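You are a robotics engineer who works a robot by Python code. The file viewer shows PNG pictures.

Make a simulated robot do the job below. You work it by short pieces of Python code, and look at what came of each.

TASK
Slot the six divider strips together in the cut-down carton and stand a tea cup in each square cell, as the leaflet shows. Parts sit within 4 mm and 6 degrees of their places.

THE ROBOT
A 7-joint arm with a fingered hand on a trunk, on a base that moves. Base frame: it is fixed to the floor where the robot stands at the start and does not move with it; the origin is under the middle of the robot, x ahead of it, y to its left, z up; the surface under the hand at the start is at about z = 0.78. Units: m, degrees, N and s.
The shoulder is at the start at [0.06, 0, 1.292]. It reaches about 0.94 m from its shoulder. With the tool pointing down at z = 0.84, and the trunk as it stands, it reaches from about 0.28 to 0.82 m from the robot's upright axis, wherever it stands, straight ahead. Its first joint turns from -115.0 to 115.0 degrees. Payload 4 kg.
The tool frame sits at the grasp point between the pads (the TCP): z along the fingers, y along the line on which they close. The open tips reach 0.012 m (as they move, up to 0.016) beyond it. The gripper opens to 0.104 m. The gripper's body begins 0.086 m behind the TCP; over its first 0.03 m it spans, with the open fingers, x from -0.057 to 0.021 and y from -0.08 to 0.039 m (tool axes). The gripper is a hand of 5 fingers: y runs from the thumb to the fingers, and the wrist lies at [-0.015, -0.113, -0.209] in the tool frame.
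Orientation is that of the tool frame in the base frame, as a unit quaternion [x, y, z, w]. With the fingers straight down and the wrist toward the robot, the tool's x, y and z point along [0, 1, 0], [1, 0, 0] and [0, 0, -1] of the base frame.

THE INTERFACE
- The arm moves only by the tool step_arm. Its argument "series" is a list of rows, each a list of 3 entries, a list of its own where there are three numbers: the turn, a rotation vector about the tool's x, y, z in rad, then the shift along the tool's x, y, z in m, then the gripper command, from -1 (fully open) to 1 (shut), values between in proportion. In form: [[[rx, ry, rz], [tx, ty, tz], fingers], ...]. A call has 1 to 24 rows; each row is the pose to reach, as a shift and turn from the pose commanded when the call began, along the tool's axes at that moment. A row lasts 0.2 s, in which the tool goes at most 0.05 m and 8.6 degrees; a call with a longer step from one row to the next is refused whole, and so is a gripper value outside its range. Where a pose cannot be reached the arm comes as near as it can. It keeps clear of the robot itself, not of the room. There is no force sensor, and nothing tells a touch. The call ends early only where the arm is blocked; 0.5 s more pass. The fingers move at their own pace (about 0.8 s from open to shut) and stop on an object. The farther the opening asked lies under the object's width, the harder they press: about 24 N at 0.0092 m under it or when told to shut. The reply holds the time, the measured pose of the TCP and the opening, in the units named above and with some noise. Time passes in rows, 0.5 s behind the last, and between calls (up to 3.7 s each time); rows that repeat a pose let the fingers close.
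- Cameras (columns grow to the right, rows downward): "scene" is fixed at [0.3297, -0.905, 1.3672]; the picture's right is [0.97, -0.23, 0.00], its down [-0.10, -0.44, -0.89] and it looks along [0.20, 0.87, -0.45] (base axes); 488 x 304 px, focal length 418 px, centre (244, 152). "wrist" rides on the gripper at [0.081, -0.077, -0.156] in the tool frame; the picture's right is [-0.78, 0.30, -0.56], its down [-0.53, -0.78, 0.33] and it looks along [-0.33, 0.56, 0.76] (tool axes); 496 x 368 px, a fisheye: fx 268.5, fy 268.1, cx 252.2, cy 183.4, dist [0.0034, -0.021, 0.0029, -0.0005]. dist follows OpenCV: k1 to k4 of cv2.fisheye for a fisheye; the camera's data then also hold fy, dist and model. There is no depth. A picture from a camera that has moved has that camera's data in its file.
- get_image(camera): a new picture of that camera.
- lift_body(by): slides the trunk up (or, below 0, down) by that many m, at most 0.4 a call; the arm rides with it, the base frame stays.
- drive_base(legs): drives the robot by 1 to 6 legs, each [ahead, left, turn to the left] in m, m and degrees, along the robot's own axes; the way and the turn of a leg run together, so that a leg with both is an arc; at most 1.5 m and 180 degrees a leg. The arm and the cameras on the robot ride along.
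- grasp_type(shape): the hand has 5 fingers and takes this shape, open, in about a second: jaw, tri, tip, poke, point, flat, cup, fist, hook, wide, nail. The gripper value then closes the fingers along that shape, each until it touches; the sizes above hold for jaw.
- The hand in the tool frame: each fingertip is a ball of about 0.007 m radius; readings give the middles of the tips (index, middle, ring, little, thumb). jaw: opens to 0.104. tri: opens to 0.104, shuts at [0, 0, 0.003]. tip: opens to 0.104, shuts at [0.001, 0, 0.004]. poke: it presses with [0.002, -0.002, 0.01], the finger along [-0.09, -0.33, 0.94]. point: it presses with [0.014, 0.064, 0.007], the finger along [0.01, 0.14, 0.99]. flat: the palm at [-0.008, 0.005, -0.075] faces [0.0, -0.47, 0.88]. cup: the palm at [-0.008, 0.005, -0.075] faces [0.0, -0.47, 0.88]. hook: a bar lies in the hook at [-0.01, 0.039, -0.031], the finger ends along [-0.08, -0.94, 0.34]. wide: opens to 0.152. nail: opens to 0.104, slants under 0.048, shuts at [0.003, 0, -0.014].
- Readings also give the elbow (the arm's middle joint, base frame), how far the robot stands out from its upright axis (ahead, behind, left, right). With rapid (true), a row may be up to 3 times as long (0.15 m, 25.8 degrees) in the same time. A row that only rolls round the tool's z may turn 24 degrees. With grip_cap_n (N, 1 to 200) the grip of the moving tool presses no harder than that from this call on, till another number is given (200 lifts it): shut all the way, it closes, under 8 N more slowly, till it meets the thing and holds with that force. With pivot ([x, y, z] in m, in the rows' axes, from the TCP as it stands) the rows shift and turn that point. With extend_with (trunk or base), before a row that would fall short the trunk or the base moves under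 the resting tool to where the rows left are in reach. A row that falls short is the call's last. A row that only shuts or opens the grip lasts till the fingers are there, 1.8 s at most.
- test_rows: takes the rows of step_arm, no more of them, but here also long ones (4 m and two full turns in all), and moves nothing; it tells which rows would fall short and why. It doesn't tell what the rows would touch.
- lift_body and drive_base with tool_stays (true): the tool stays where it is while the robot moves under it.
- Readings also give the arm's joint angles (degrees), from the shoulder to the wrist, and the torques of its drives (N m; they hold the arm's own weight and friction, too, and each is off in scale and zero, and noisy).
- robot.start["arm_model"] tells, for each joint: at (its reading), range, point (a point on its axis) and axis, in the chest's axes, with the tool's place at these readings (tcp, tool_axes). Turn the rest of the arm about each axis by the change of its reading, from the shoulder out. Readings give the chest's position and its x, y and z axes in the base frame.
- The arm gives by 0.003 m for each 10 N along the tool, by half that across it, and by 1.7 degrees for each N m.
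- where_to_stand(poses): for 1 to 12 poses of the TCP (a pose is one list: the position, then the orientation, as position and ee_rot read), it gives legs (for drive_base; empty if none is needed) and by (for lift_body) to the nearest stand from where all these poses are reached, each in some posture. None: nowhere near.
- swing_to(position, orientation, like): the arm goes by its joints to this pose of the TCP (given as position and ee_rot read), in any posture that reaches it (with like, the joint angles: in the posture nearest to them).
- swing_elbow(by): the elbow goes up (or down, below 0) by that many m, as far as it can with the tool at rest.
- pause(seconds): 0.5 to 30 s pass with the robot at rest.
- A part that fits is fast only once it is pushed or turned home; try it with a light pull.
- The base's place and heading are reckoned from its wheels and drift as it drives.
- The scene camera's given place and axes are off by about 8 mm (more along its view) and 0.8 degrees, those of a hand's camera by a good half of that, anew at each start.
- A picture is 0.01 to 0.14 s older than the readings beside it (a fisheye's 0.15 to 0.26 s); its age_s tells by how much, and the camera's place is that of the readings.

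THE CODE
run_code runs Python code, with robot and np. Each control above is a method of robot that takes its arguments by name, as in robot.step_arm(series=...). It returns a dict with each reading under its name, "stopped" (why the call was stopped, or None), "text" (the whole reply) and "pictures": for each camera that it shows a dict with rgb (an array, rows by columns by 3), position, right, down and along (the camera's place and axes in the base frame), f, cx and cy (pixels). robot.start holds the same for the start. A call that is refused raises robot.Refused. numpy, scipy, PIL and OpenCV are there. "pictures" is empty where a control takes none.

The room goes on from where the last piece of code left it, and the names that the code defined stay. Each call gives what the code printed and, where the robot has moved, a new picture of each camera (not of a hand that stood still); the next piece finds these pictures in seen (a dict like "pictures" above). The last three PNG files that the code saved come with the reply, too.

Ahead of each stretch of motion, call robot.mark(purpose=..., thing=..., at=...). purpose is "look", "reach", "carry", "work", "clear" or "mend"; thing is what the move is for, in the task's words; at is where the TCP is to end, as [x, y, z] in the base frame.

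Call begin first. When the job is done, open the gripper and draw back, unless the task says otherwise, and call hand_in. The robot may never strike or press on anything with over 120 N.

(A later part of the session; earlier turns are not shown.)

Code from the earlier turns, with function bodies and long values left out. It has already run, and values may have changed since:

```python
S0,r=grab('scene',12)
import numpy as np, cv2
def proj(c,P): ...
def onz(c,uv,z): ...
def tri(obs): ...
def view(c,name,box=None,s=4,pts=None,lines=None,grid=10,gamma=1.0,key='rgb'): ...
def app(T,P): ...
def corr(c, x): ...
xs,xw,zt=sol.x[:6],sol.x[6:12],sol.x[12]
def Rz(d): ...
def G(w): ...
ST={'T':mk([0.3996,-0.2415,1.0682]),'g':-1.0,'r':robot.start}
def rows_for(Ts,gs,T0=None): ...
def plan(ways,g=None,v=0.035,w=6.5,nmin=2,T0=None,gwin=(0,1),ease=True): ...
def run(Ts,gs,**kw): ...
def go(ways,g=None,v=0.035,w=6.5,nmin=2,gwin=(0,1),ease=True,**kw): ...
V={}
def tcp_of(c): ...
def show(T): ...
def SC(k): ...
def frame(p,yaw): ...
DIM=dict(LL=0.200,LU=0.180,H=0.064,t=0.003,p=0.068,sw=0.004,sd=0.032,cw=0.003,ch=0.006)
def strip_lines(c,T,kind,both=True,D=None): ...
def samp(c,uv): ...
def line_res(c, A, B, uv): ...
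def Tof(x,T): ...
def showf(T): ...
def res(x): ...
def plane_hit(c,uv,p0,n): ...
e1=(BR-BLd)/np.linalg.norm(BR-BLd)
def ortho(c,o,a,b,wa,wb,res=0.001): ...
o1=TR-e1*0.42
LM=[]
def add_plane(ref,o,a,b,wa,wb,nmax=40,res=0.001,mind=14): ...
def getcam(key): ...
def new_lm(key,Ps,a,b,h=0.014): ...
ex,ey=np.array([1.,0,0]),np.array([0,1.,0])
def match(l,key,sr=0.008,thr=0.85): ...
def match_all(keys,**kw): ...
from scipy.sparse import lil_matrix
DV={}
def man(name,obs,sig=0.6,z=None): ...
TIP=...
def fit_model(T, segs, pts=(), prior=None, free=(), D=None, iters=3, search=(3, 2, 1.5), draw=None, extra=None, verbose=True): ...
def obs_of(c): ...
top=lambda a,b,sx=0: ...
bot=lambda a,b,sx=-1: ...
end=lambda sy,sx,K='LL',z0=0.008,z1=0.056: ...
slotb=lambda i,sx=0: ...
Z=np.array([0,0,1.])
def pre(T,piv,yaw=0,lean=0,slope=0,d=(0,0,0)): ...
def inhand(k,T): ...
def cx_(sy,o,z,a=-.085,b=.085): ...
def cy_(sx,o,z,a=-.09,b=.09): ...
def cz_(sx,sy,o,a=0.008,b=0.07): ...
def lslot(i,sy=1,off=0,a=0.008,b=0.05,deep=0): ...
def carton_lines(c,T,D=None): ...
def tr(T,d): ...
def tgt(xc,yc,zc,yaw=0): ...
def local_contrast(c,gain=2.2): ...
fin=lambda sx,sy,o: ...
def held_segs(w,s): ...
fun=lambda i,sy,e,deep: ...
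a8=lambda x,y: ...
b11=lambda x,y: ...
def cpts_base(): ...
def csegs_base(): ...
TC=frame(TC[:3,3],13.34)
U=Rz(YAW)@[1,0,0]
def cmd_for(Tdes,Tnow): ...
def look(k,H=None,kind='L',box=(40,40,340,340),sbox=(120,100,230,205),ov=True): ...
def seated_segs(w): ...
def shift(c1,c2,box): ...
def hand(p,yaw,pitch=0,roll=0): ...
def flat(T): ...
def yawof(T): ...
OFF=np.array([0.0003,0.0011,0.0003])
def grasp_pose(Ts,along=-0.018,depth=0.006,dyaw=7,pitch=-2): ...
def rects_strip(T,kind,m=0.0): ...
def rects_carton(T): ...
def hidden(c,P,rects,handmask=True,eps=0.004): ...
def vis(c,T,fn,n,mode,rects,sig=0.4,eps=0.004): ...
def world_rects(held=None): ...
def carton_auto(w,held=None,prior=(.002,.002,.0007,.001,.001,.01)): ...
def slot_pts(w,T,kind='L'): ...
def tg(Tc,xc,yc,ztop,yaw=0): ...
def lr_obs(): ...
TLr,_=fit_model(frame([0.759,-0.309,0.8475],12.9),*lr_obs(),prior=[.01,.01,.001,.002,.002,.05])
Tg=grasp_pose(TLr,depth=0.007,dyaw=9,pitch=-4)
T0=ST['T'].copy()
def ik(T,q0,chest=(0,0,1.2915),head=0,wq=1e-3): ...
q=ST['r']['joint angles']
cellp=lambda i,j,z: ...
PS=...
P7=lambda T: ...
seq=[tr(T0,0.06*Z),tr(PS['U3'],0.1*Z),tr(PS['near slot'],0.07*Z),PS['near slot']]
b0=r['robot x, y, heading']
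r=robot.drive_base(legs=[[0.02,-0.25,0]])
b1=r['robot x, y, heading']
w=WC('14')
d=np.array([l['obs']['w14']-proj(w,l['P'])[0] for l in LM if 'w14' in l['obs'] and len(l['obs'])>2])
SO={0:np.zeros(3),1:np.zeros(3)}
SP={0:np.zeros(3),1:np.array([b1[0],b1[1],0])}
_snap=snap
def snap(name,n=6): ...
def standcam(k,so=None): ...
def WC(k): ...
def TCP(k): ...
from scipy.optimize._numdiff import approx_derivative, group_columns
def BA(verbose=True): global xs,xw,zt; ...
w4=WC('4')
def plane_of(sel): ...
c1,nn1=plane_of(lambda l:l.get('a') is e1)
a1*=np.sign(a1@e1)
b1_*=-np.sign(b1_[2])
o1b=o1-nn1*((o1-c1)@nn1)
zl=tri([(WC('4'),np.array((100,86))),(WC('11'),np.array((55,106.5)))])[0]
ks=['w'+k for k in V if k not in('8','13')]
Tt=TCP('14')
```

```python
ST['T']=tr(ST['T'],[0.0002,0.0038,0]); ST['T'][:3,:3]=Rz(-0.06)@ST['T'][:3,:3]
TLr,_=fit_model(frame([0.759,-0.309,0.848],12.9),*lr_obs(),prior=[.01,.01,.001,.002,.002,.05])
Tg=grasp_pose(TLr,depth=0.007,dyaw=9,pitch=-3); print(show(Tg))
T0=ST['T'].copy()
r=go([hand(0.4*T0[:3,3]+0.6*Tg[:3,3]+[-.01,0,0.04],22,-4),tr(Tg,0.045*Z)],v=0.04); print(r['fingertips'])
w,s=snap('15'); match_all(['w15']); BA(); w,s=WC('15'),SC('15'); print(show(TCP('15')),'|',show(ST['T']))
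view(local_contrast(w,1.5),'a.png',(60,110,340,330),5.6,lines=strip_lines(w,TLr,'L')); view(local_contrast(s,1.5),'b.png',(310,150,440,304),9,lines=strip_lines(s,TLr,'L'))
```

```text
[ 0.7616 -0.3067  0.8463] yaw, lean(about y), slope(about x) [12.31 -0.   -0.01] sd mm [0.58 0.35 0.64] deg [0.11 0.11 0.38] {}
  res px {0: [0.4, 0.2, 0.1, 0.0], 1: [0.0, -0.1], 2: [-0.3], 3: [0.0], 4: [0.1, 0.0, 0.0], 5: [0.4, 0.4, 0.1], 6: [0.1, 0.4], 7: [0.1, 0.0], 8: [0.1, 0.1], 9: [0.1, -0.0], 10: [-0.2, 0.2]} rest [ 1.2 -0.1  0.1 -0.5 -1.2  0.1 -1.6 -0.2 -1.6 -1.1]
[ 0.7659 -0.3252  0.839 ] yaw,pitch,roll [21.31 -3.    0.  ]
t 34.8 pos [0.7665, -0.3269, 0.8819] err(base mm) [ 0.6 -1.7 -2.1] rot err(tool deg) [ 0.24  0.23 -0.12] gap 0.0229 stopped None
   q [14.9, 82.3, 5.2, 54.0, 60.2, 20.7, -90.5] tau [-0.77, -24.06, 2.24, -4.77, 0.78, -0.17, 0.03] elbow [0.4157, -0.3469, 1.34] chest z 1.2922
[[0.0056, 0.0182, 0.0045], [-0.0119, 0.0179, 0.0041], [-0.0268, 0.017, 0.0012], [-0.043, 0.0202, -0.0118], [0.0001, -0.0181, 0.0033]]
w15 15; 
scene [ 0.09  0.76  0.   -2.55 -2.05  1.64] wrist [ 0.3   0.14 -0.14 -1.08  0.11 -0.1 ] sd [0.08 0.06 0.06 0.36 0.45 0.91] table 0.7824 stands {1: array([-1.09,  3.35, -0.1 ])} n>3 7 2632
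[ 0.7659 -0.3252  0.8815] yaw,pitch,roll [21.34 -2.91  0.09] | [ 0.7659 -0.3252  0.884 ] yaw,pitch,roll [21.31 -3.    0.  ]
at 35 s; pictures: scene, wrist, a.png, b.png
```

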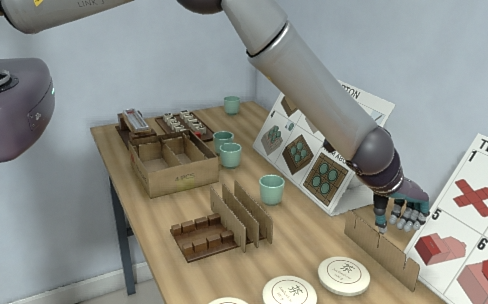

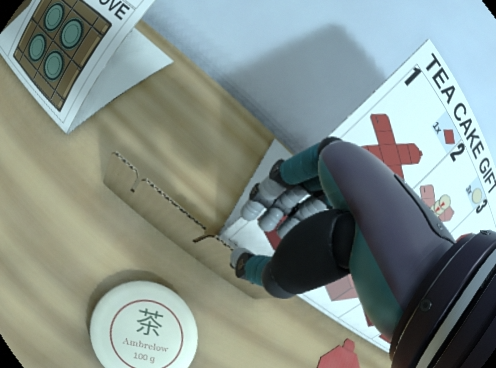

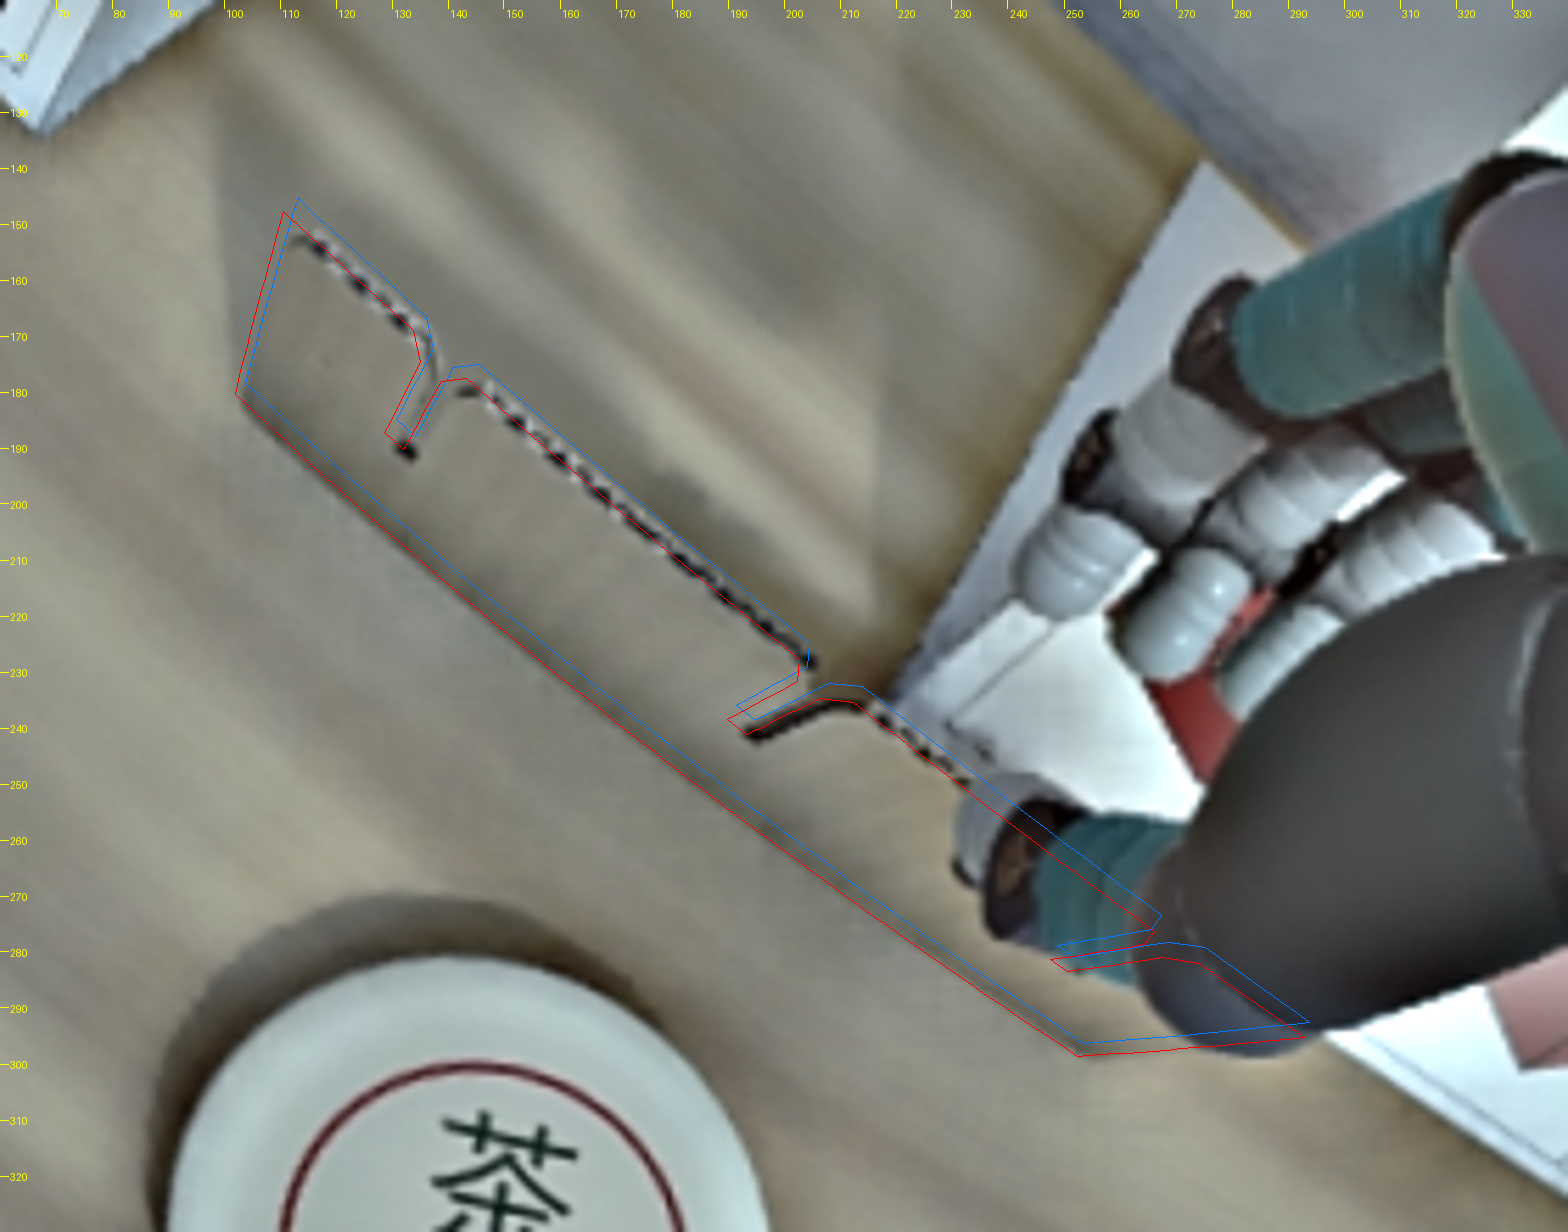

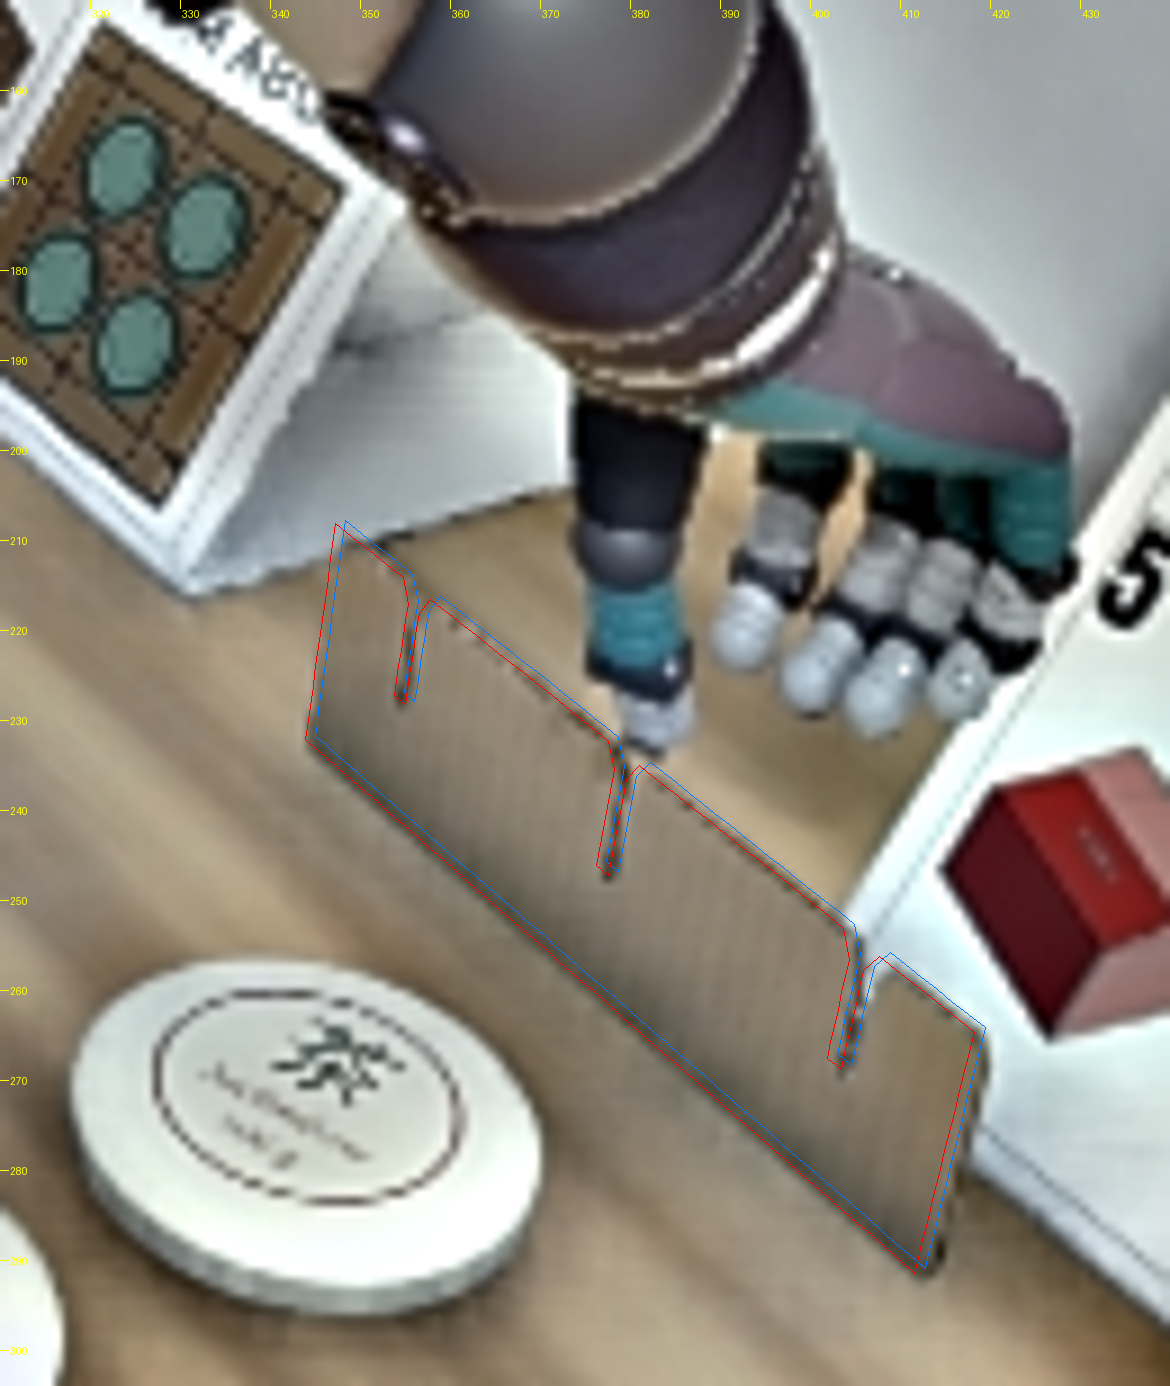

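```python
w=WC('15')
segs,pts=lr_obs(); segs=[sg[:4]+(1.2,) for sg in segs]; pts=[p[:3]+(1.2,) for p in pts]
segs+=[(w,top(.063,.01),4,'tex'),(w,top(.096,.078),1,'tex'),(w,top(-.01,-.03),1,'tex'),(w,end(1,-1),2,'step'),(w,bot(.09,-.09),6,'step',.8)]; pts+=[(w,slotb(1),np.array((132.3,190.6)),.4),(w,slotb(0),np.array((194,241.2)),.6)]
TLr,_=fit_model(tr(TLr,[-.001,-.001,0.001]),segs,pts,prior=[.01,.01,.001,.002,.002,.05])
Tg=tr(grasp_pose(TLr,depth=0.006,dyaw=9,pitch=-3),OFF); Tc=Tg@np.linalg.inv(TCP('15'))@ST['T']; print(show(Tg),show(Tc))
Ts,gs=plan([tr(Tc,0.02*Z),Tc],v=0.018); Ts+=[Ts[-1]]; gs+=[1.0]
r=run(Ts,gs,grip_cap_n=12); print(r['fingertips'])
w,s=snap('16'); match_all(['w16']); BA(False); w,s=WC('16'),SC('16'); print(show(TCP('16')),'|',show(ST['T']))
view(local_contrast(w,1.5),'a.png',(60,100,350,330),5.5,lines=strip_lines(w,TLr,'L')); view(local_contrast(s,1.5),'b.png',(320,180,440,304),10,lines=strip_lines(s,TLr,'L'))
```

```text
[ 0.761  -0.3092  0.8464] yaw, lean(about y), slope(about x) [12.77 -0.04 -0.01] sd mm [0.42 0.25 0.76] deg [0.11 0.12 0.21] {}
  res px {0: [0.3, 0.3, 0.3, 0.3], 1: [-0.0, -0.0], 2: [0.4], 3: [0.3], 4: [0.3, 0.2, 0.3], 5: [0.1, 0.3, 0.3], 6: [1.3], 7: [0.2, 0.2], 8: [], 9: [], 10: [0.2, 0.7], 11: [-0.3, 0.1, 0.2, -0.0], 12: [0.2], 13: [0.1], 14: [0.0, 0.0], 15: [-0.5, -0.4, -0.4, -0.4, -0.4, -0.5]} rest [ 0.6  0.2  0.3 -0.   0.1  0.2 -0.1  0.3 -0.1 -0.4 -0.1  0.  -0.2 -0.3]
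[ 0.7657 -0.3266  0.8404] yaw,pitch,roll [21.77 -3.   -0.  ] [ 0.7657 -0.3265  0.8428] yaw,pitch,roll [21.74 -3.09 -0.09]
t 37.6 pos [0.7665, -0.3276, 0.841] err(base mm) [ 0.8 -1.1 -1.8] rot err(tool deg) [ 0.35  0.14 -0.11] gap 0.0009 stopped None
   q [14.9, 88.5, 5.3, 48.3, 60.8, 21.0, -92.3] tau [-0.95, -23.81, 2.21, -5.09, 0.71, -0.05, 0.03] elbow [0.4156, -0.3492, 1.3003] chest z 1.2918
[[0.0066, 0.0067, 0.0045], [-0.0114, 0.0047, 0.0033], [-0.0271, 0.0023, -0.0005], [-0.0431, 0.0036, -0.0118], [-0.0001, -0.0064, 0.0024]]
w16 13; 
[ 0.7649 -0.3259  0.8405] yaw,pitch,roll [21.71 -2.73  0.01] | [ 0.7657 -0.3265  0.8428] yaw,pitch,roll [21.74 -3.09 -0.09]
at 38 s; pictures: scene, wrist, a.png, b.png
```

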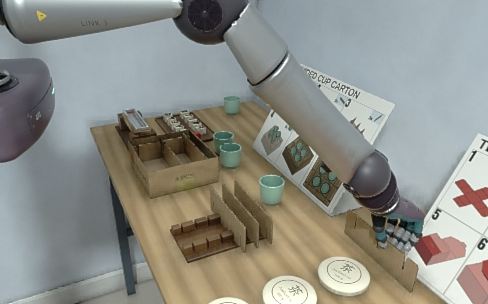

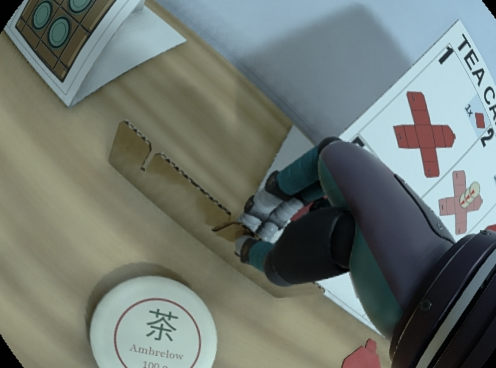

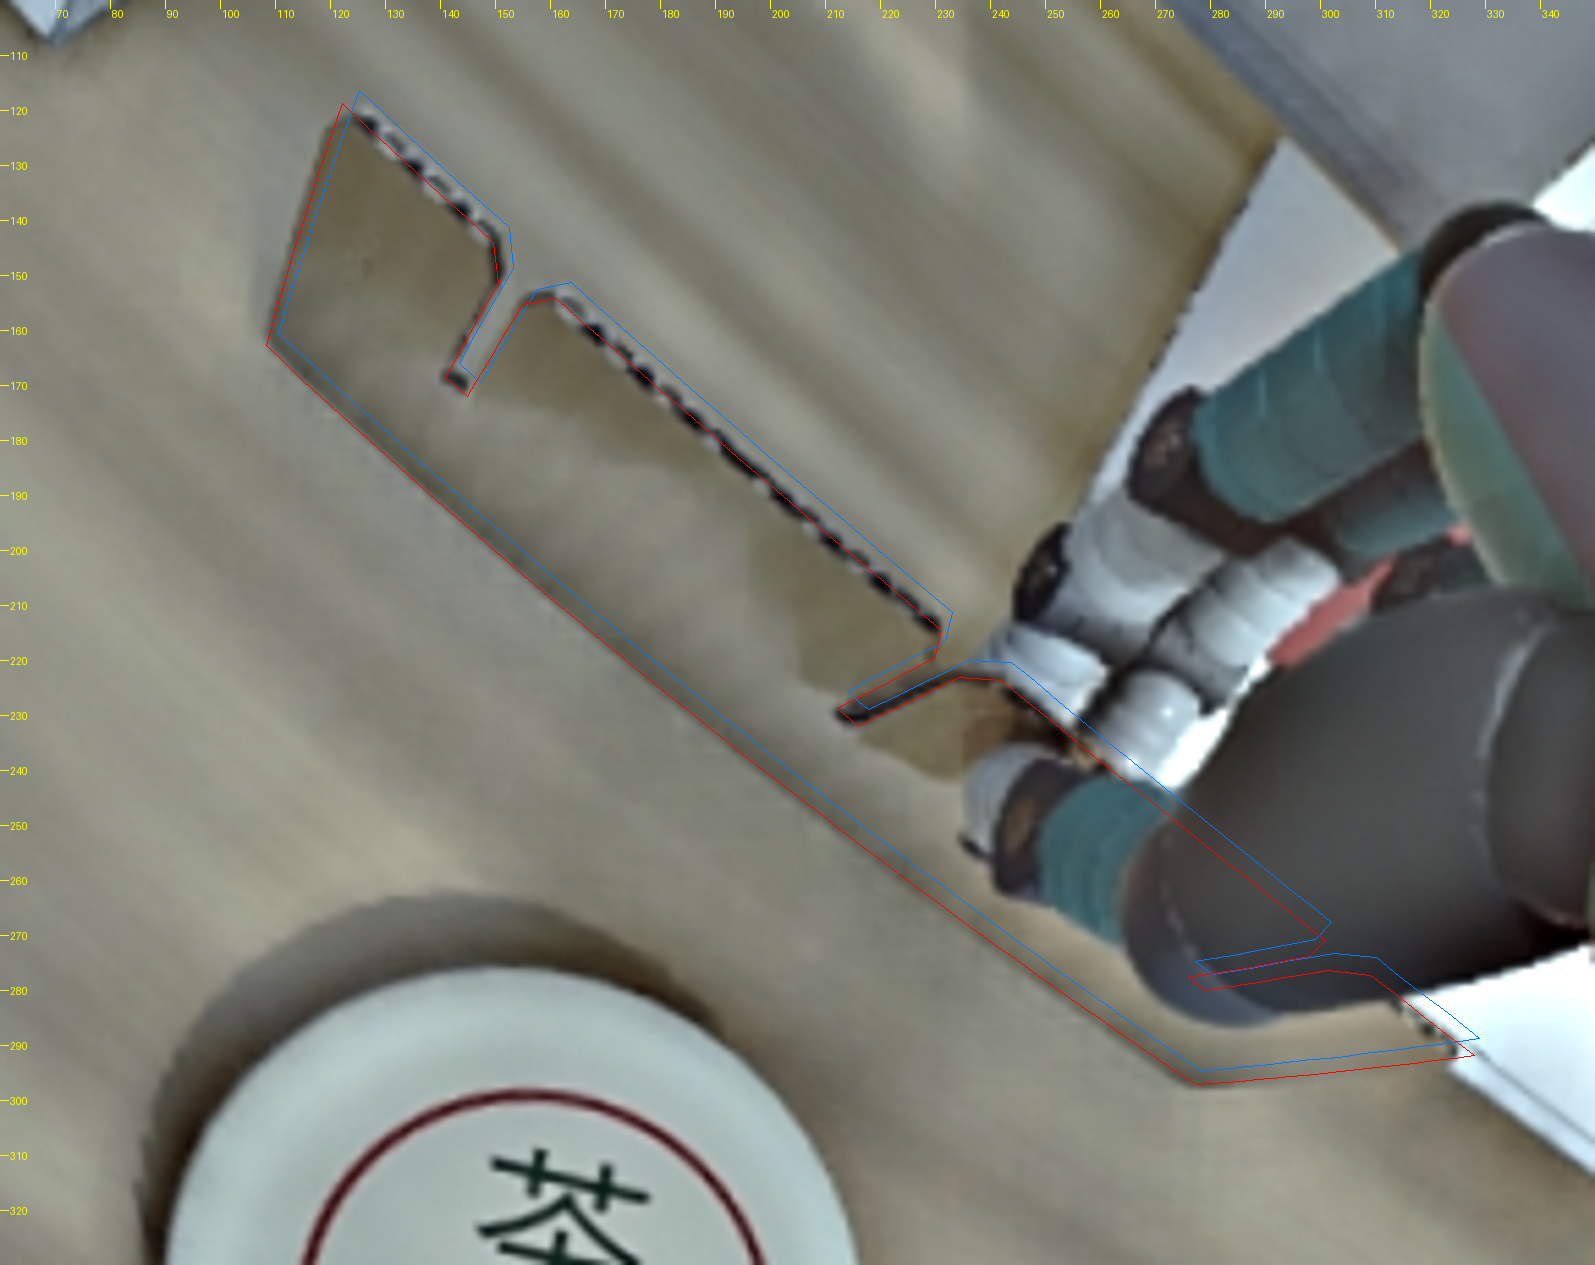

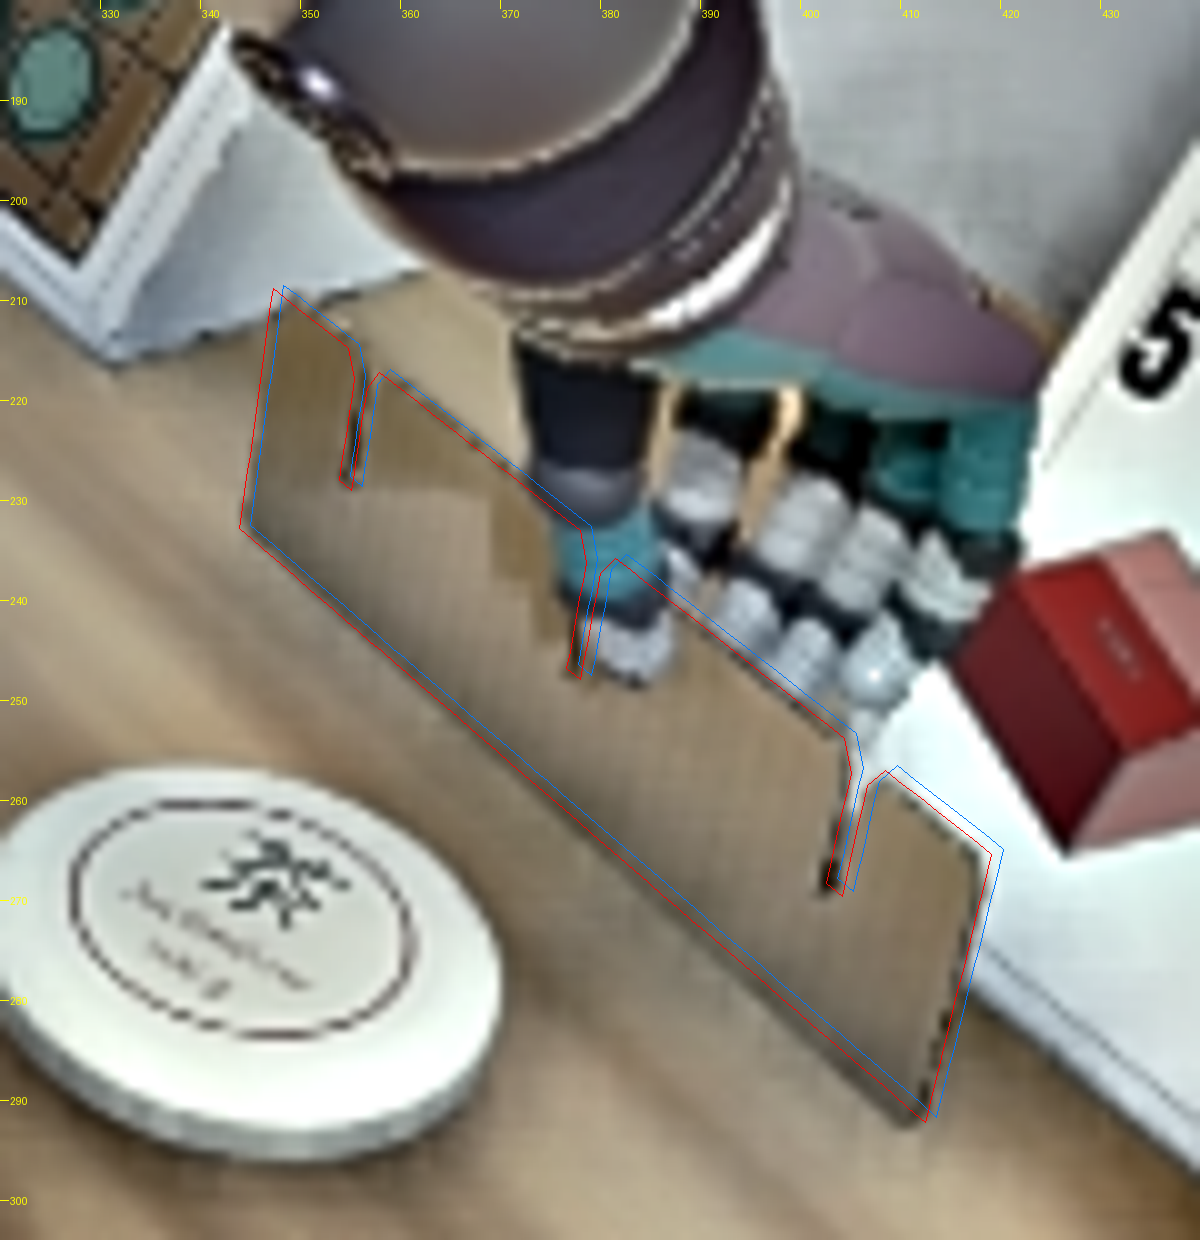

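```python
w,s=WC('16'),SC('16')
T=tr(TLr,-0.001*U)
T16,_=fit_model(T,held_segs(w,s)+[(s,end(1,-1),2,'step'),(s,top(-.078,-.095,1),1,'step'),(s,end(-1,1,z1=.035),1,'step')],slot_pts(w,T),prior=[.002,.002,.002,.03,.03,.03]); H3=inhand('16',T16)
TC,DC=fit_model(TC,csegs_base(),cpts_base(),prior=[.01,.01,.002,.001,.001,.05],search=(2,1.5,1.2),verbose=False); TC=flat(TC); print(showf(TC))
Tt=tg(TC,-DIM['p'],0,0.870+DIM['H'])@np.linalg.inv(H3); Tt=tr(Tt,[0,0,0.001]); print(show(Tt))
robot.mark(purpose='carry',thing='third slots-up divider strip',at=[float(a) for a in Tt[:3,3]-[0,0,0.06]])
T0=ST['T'].copy()
def at(T,p):
    T=T.copy(); T[:3,3]=p; return T
ways=[tr(T0,0.04*Z-0.003*U),at(T0,[0.70,-0.31,0.935]),at(Tt,[0.52,-0.12,0.955]),at(Tt,Tt[:3,3]+[0.04,-0.05,0.012]),Tt]
Ts,gs=plan(ways,v=0.043); print(len(Ts)); print(robot.test_rows(series=rows_for(Ts[:24],gs[:24]))['text'].split('\n')[0])
r=run(Ts,gs); print(r['fingertips'])
w,s=look('17',H3,box=(40,80,350,368))
```

```text
[ 0.7591 -0.3092  0.8457] yaw, lean(about y), slope(about x) [12.4  -1.17  0.44] sd mm [0.45 0.57 0.66] deg [0.5  0.24 0.24] {}
  res px {0: [-0.4, 0.2, 0.2, -0.2], 1: [0.2], 2: [0.1, 0.2, 0.1], 3: [-0.0, -0.0, -0.0, -0.0, -0.0, -0.0, -0.0, -0.0, -0.1, -0.1], 4: [0.4, -0.2, -0.4], 5: [], 6: [-1.1, -0.9], 7: [-0.7, -0.6], 8: [0.0], 9: [-0.2]} rest [ 0.   0.2 -3.  -0.2]
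in hand (level hand axes): [0.001  0.0176 0.0052] yaw, lean(about y), slope(about x) [-9.32  1.52 -0.01]
[0.3854 0.1604 0.78  ] yaw, lean(about y), slope(about x) [13.47  0.    0.  ]
[0.3225 0.1273 0.9314] yaw,pitch,roll [22.79 -1.5  -0.24]
23
every row is in reach
t 42.7 pos [0.3229, 0.1255, 0.9296] err(base mm) [ 0.4 -1.8 -1.8] rot err(tool deg) [ 0.11 -0.21  0.04] gap 0.0007 stopped None
   q [-7.9, 103.6, 70.0, 113.6, 31.8, -88.7, -72.5] tau [-1.27, -14.07, 7.78, 2.99, -0.51, -0.42, 0.08] elbow [0.4198, -0.2112, 1.2115] chest z 1.2937
[[0.0046, 0.0077, 0.0041], [-0.0113, 0.0041, 0.0033], [-0.027, 0.0004, -0.0001], [-0.0425, 0.0029, -0.0116], [0.0004, -0.0078, 0.0018]]
w17 122; 
TCP [0.3237 0.127  0.9306] yaw,pitch,roll [22.71 -1.4  -0.42] | cmd [0.3225 0.1273 0.9314] yaw,pitch,roll [22.79 -1.5  -0.24]
rel carton (if unslipped) [-0.0697 -0.0005  0.1556] yaw, lean(about y), slope(about x) [-0.09  0.08 -0.2 ]
at 43 s; pictures: scene, wrist, a.png, b.png
```

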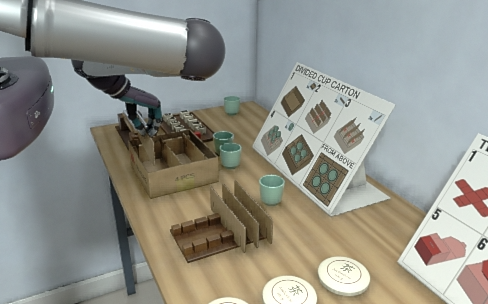

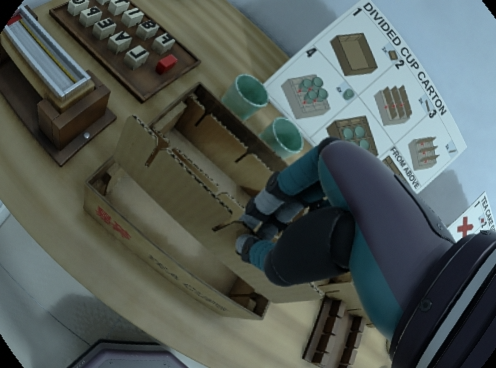

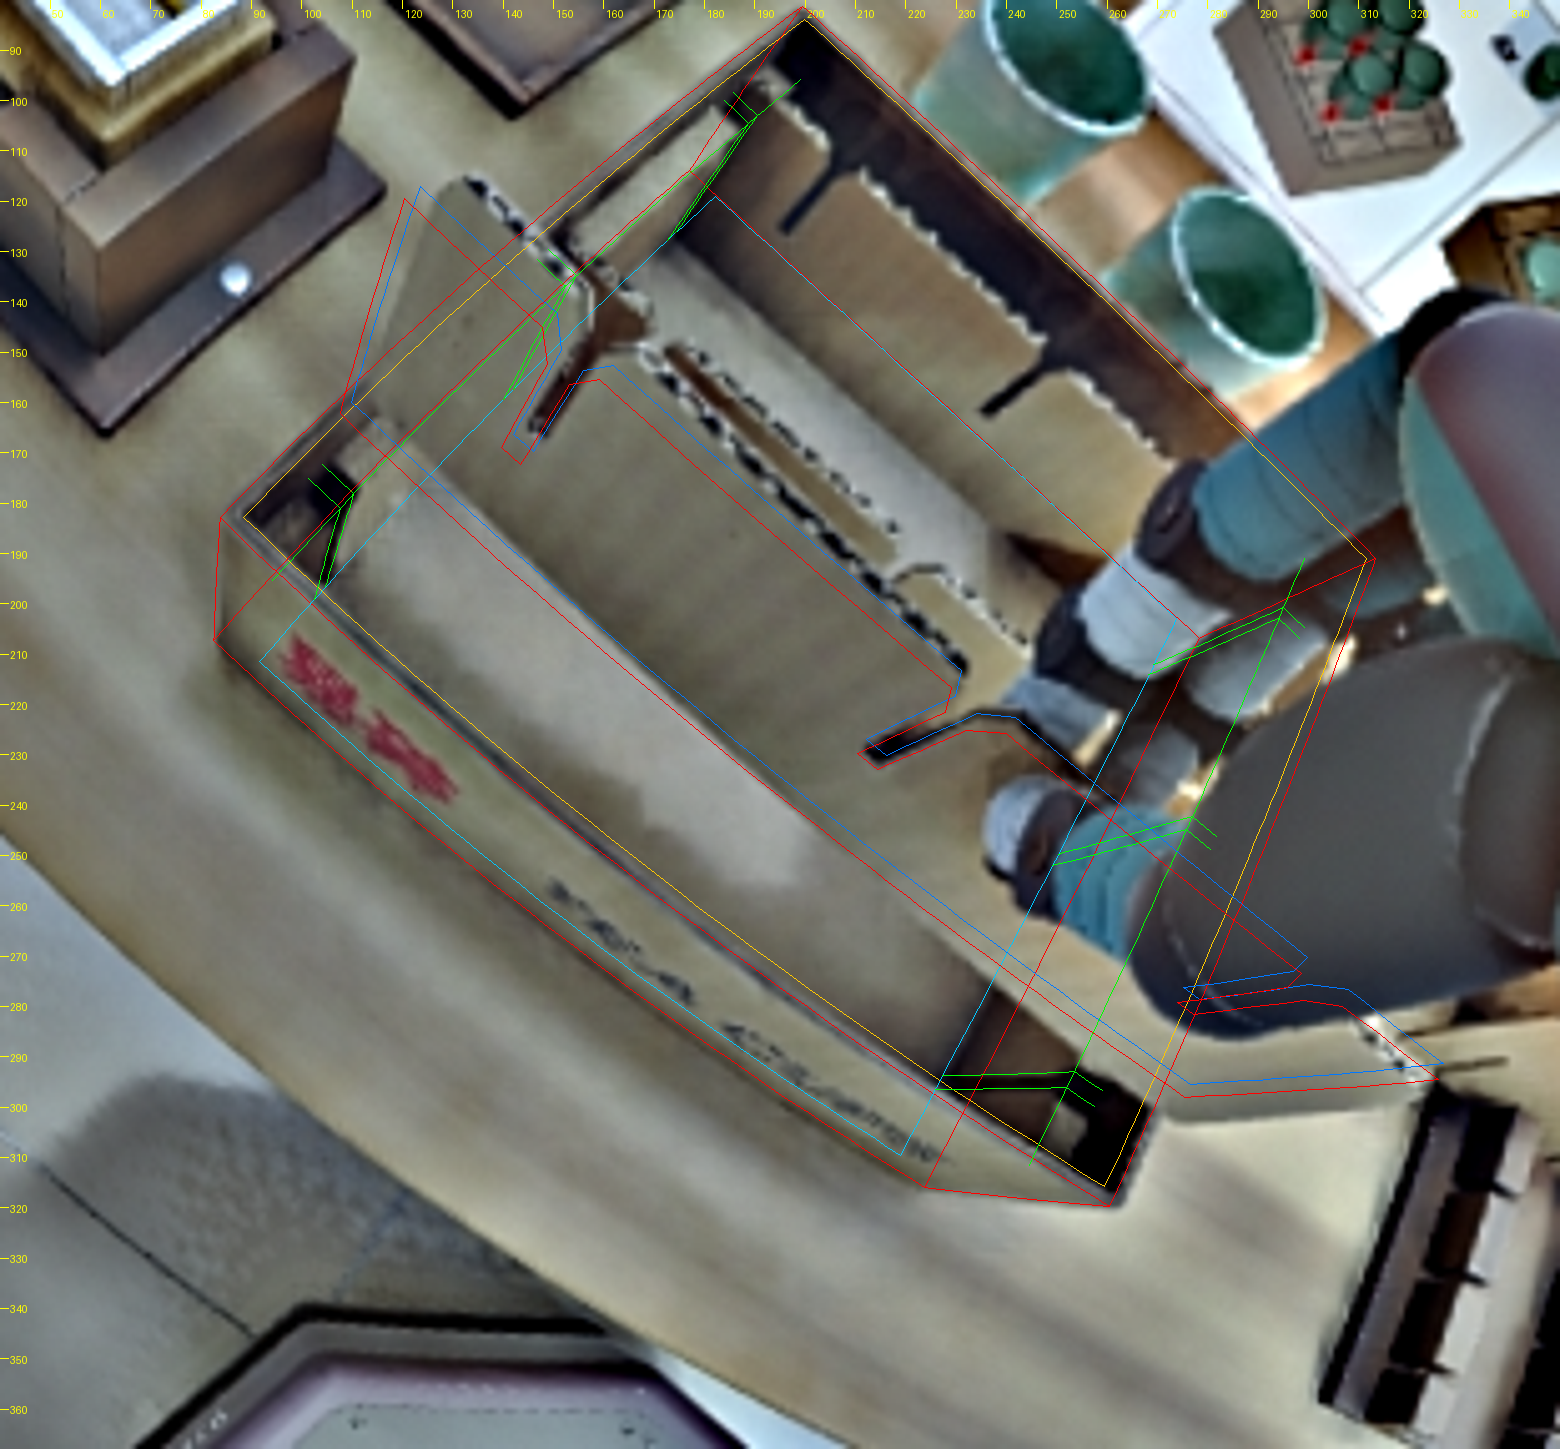

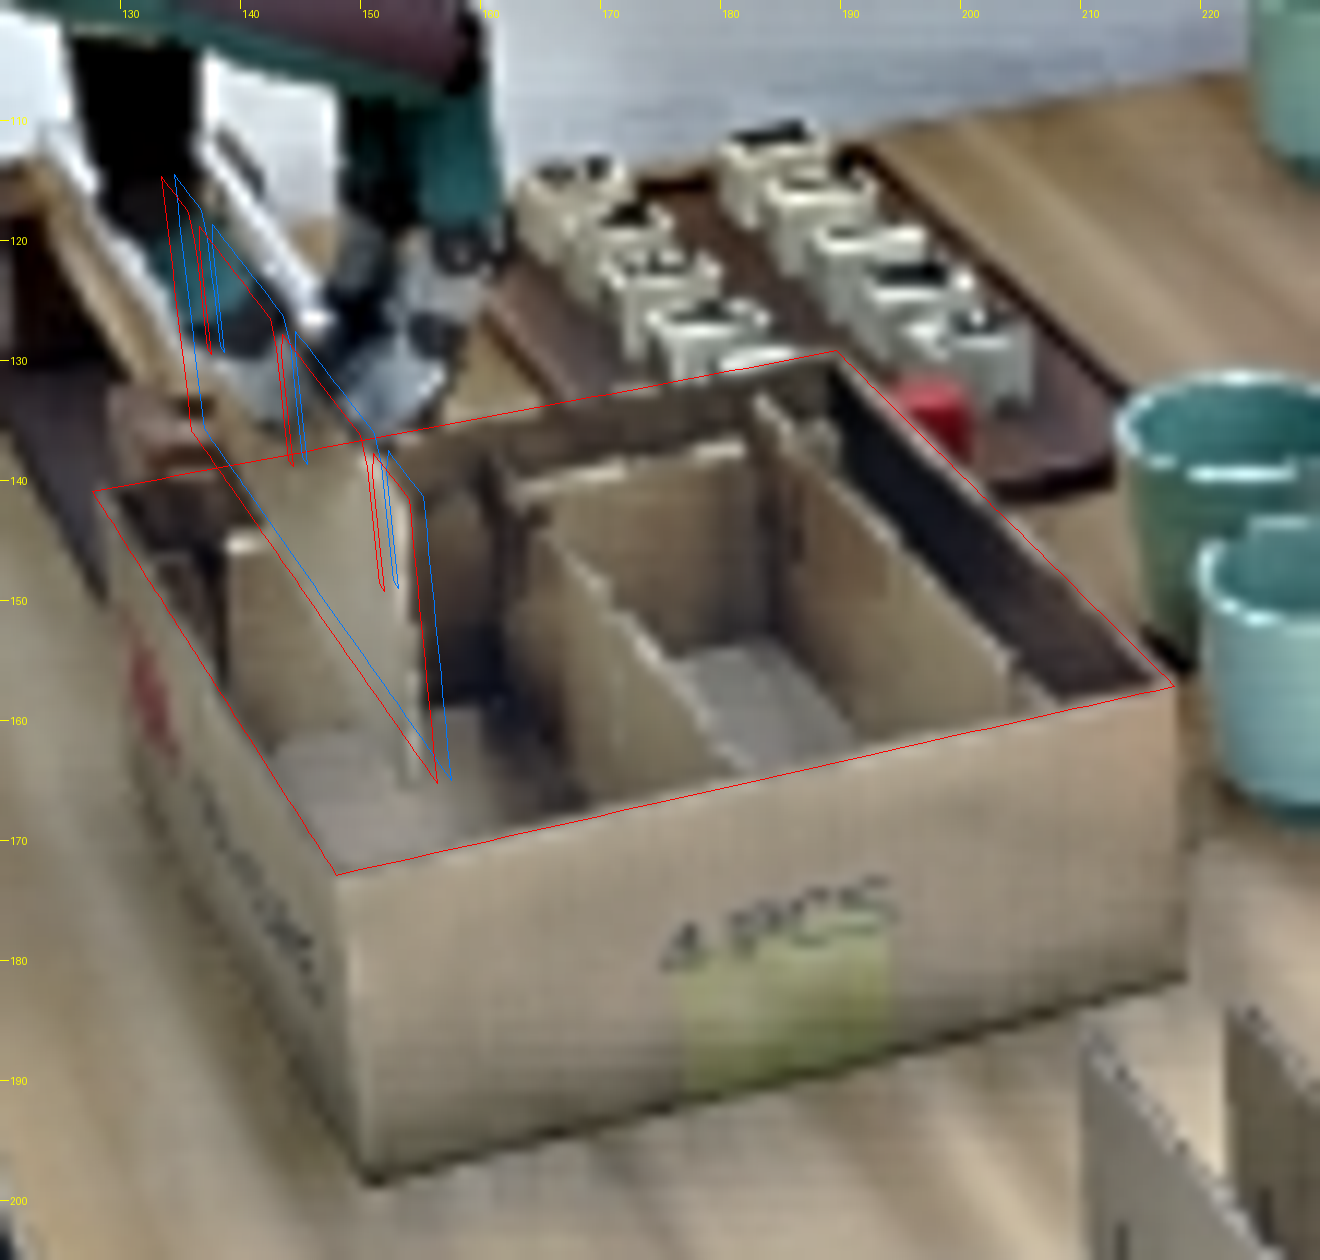

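```python
w,s=WC('17'),SC('17')
def pinch_extra(k):
    Tk=TCP(k); f=np.array(V[k]['r']['fingertips']); m=app(Tk,[0.0,-0.0006,0.003])[0]
    return lambda T,D:[app(np.linalg.inv(T),m)[0][0]/0.0006]
pts=[(w,slotb(1),np.array((147,165.8)),.6),(w,slotb(0),np.array((214,230)),.7),(w,lambda D:[0,D['LL']/2-.003,0],np.array((133,116)),1),(w,lambda D:[-.0015,-D['LL']/2+.002,-D['H']+.001],np.array((275,302.3)),1.2),(s,lambda D:[0,-D['LL']/2+.001,-D['H']+.002],np.array((154.3,165.3)),.7)]
T,_=fit_model(TCP('17')@H3,[],pts,prior=[.002,.001,.001,.06,.1,.1],iters=1,extra=pinch_extra('17'))
T17,_=fit_model(T,held_segs(w,s)[:-1]+[(s,end(-1,0,z1=.055),3,'bright')],pts[:2]+pts[4:],prior=[.002,.001,.001,.03,.03,.03],extra=pinch_extra('17')); H=inhand('17',T17); ps=obs_of(w)
TCw=carton_auto(w,('L',T17)); print('rel carton',showf(np.linalg.inv(TCw)@T17),'\n rel old',showf(np.linalg.inv(TC)@T17))
view(local_contrast(w),'a.png',(70,70,340,330),5.9,lines=carton_lines(w,TCw)+strip_lines(w,T17,'L'),pts=ps+obs_of(w)); view(local_contrast(s,1.6),'b.png',(120,105,185,180),14,lines=strip_lines(s,T17,'L'))
```

```text
[0.3201 0.1441 0.9356] yaw, lean(about y), slope(about x) [10.17  2.7  -0.79] sd mm [0.75 0.62 0.76] deg [0.84 1.2  0.54] {}
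  res px {} rest [ 0.   0.5  0.3 -0.8  0.   0.  -1.3  0.1  0.3 -1.1  0.6]
[0.3196 0.1439 0.9354] yaw, lean(about y), slope(about x) [ 9.8   1.89 -0.4 ] sd mm [0.32 0.45 0.44] deg [0.37 0.21 0.2 ] {}
  res px {0: [-0.5, 0.4, 0.1, -0.1], 1: [0.1], 2: [0.2, 0.1, 0.1], 3: [-0.1, -0.1, -0.1, -0.1, -0.1, -0.1, 0.0, 0.1, 0.1, 0.3], 4: [0.0, -0.1, -0.2], 5: [-0.2], 6: [-0.0, -0.1, -0.3]} rest [ 0.5 -0.6 -0.1 -0.9  0.1 -0.7  1.5]
in hand (level hand axes): [0.0029 0.0171 0.0049] yaw, lean(about y), slope(about x) [-12.9    3.34  -0.3 ]
[0.3855 0.1603 0.7813] yaw, lean(about y), slope(about x) [12.86 -0.   -0.  ] sd mm [0.5  0.31 0.79] deg [0.06 0.06 0.36] {}
  res px {0: [0.7], 1: [-0.2], 2: [0.0], 3: [-0.2], 4: [0.1], 5: [-0.0], 6: [0.4], 7: [-0.0], 8: [-0.3], 9: [0.5], 10: [0.2], 11: [0.2], 12: [-0.0]} rest []
rel carton [-0.0679 -0.0013  0.1542] yaw, lean(about y), slope(about x) [-3.06  1.89 -0.4 ] 
 rel old [-0.0678 -0.0007  0.1554] yaw, lean(about y), slope(about x) [-3.67  1.89 -0.4 ]
at 43 s; pictures: a.png, b.png
```

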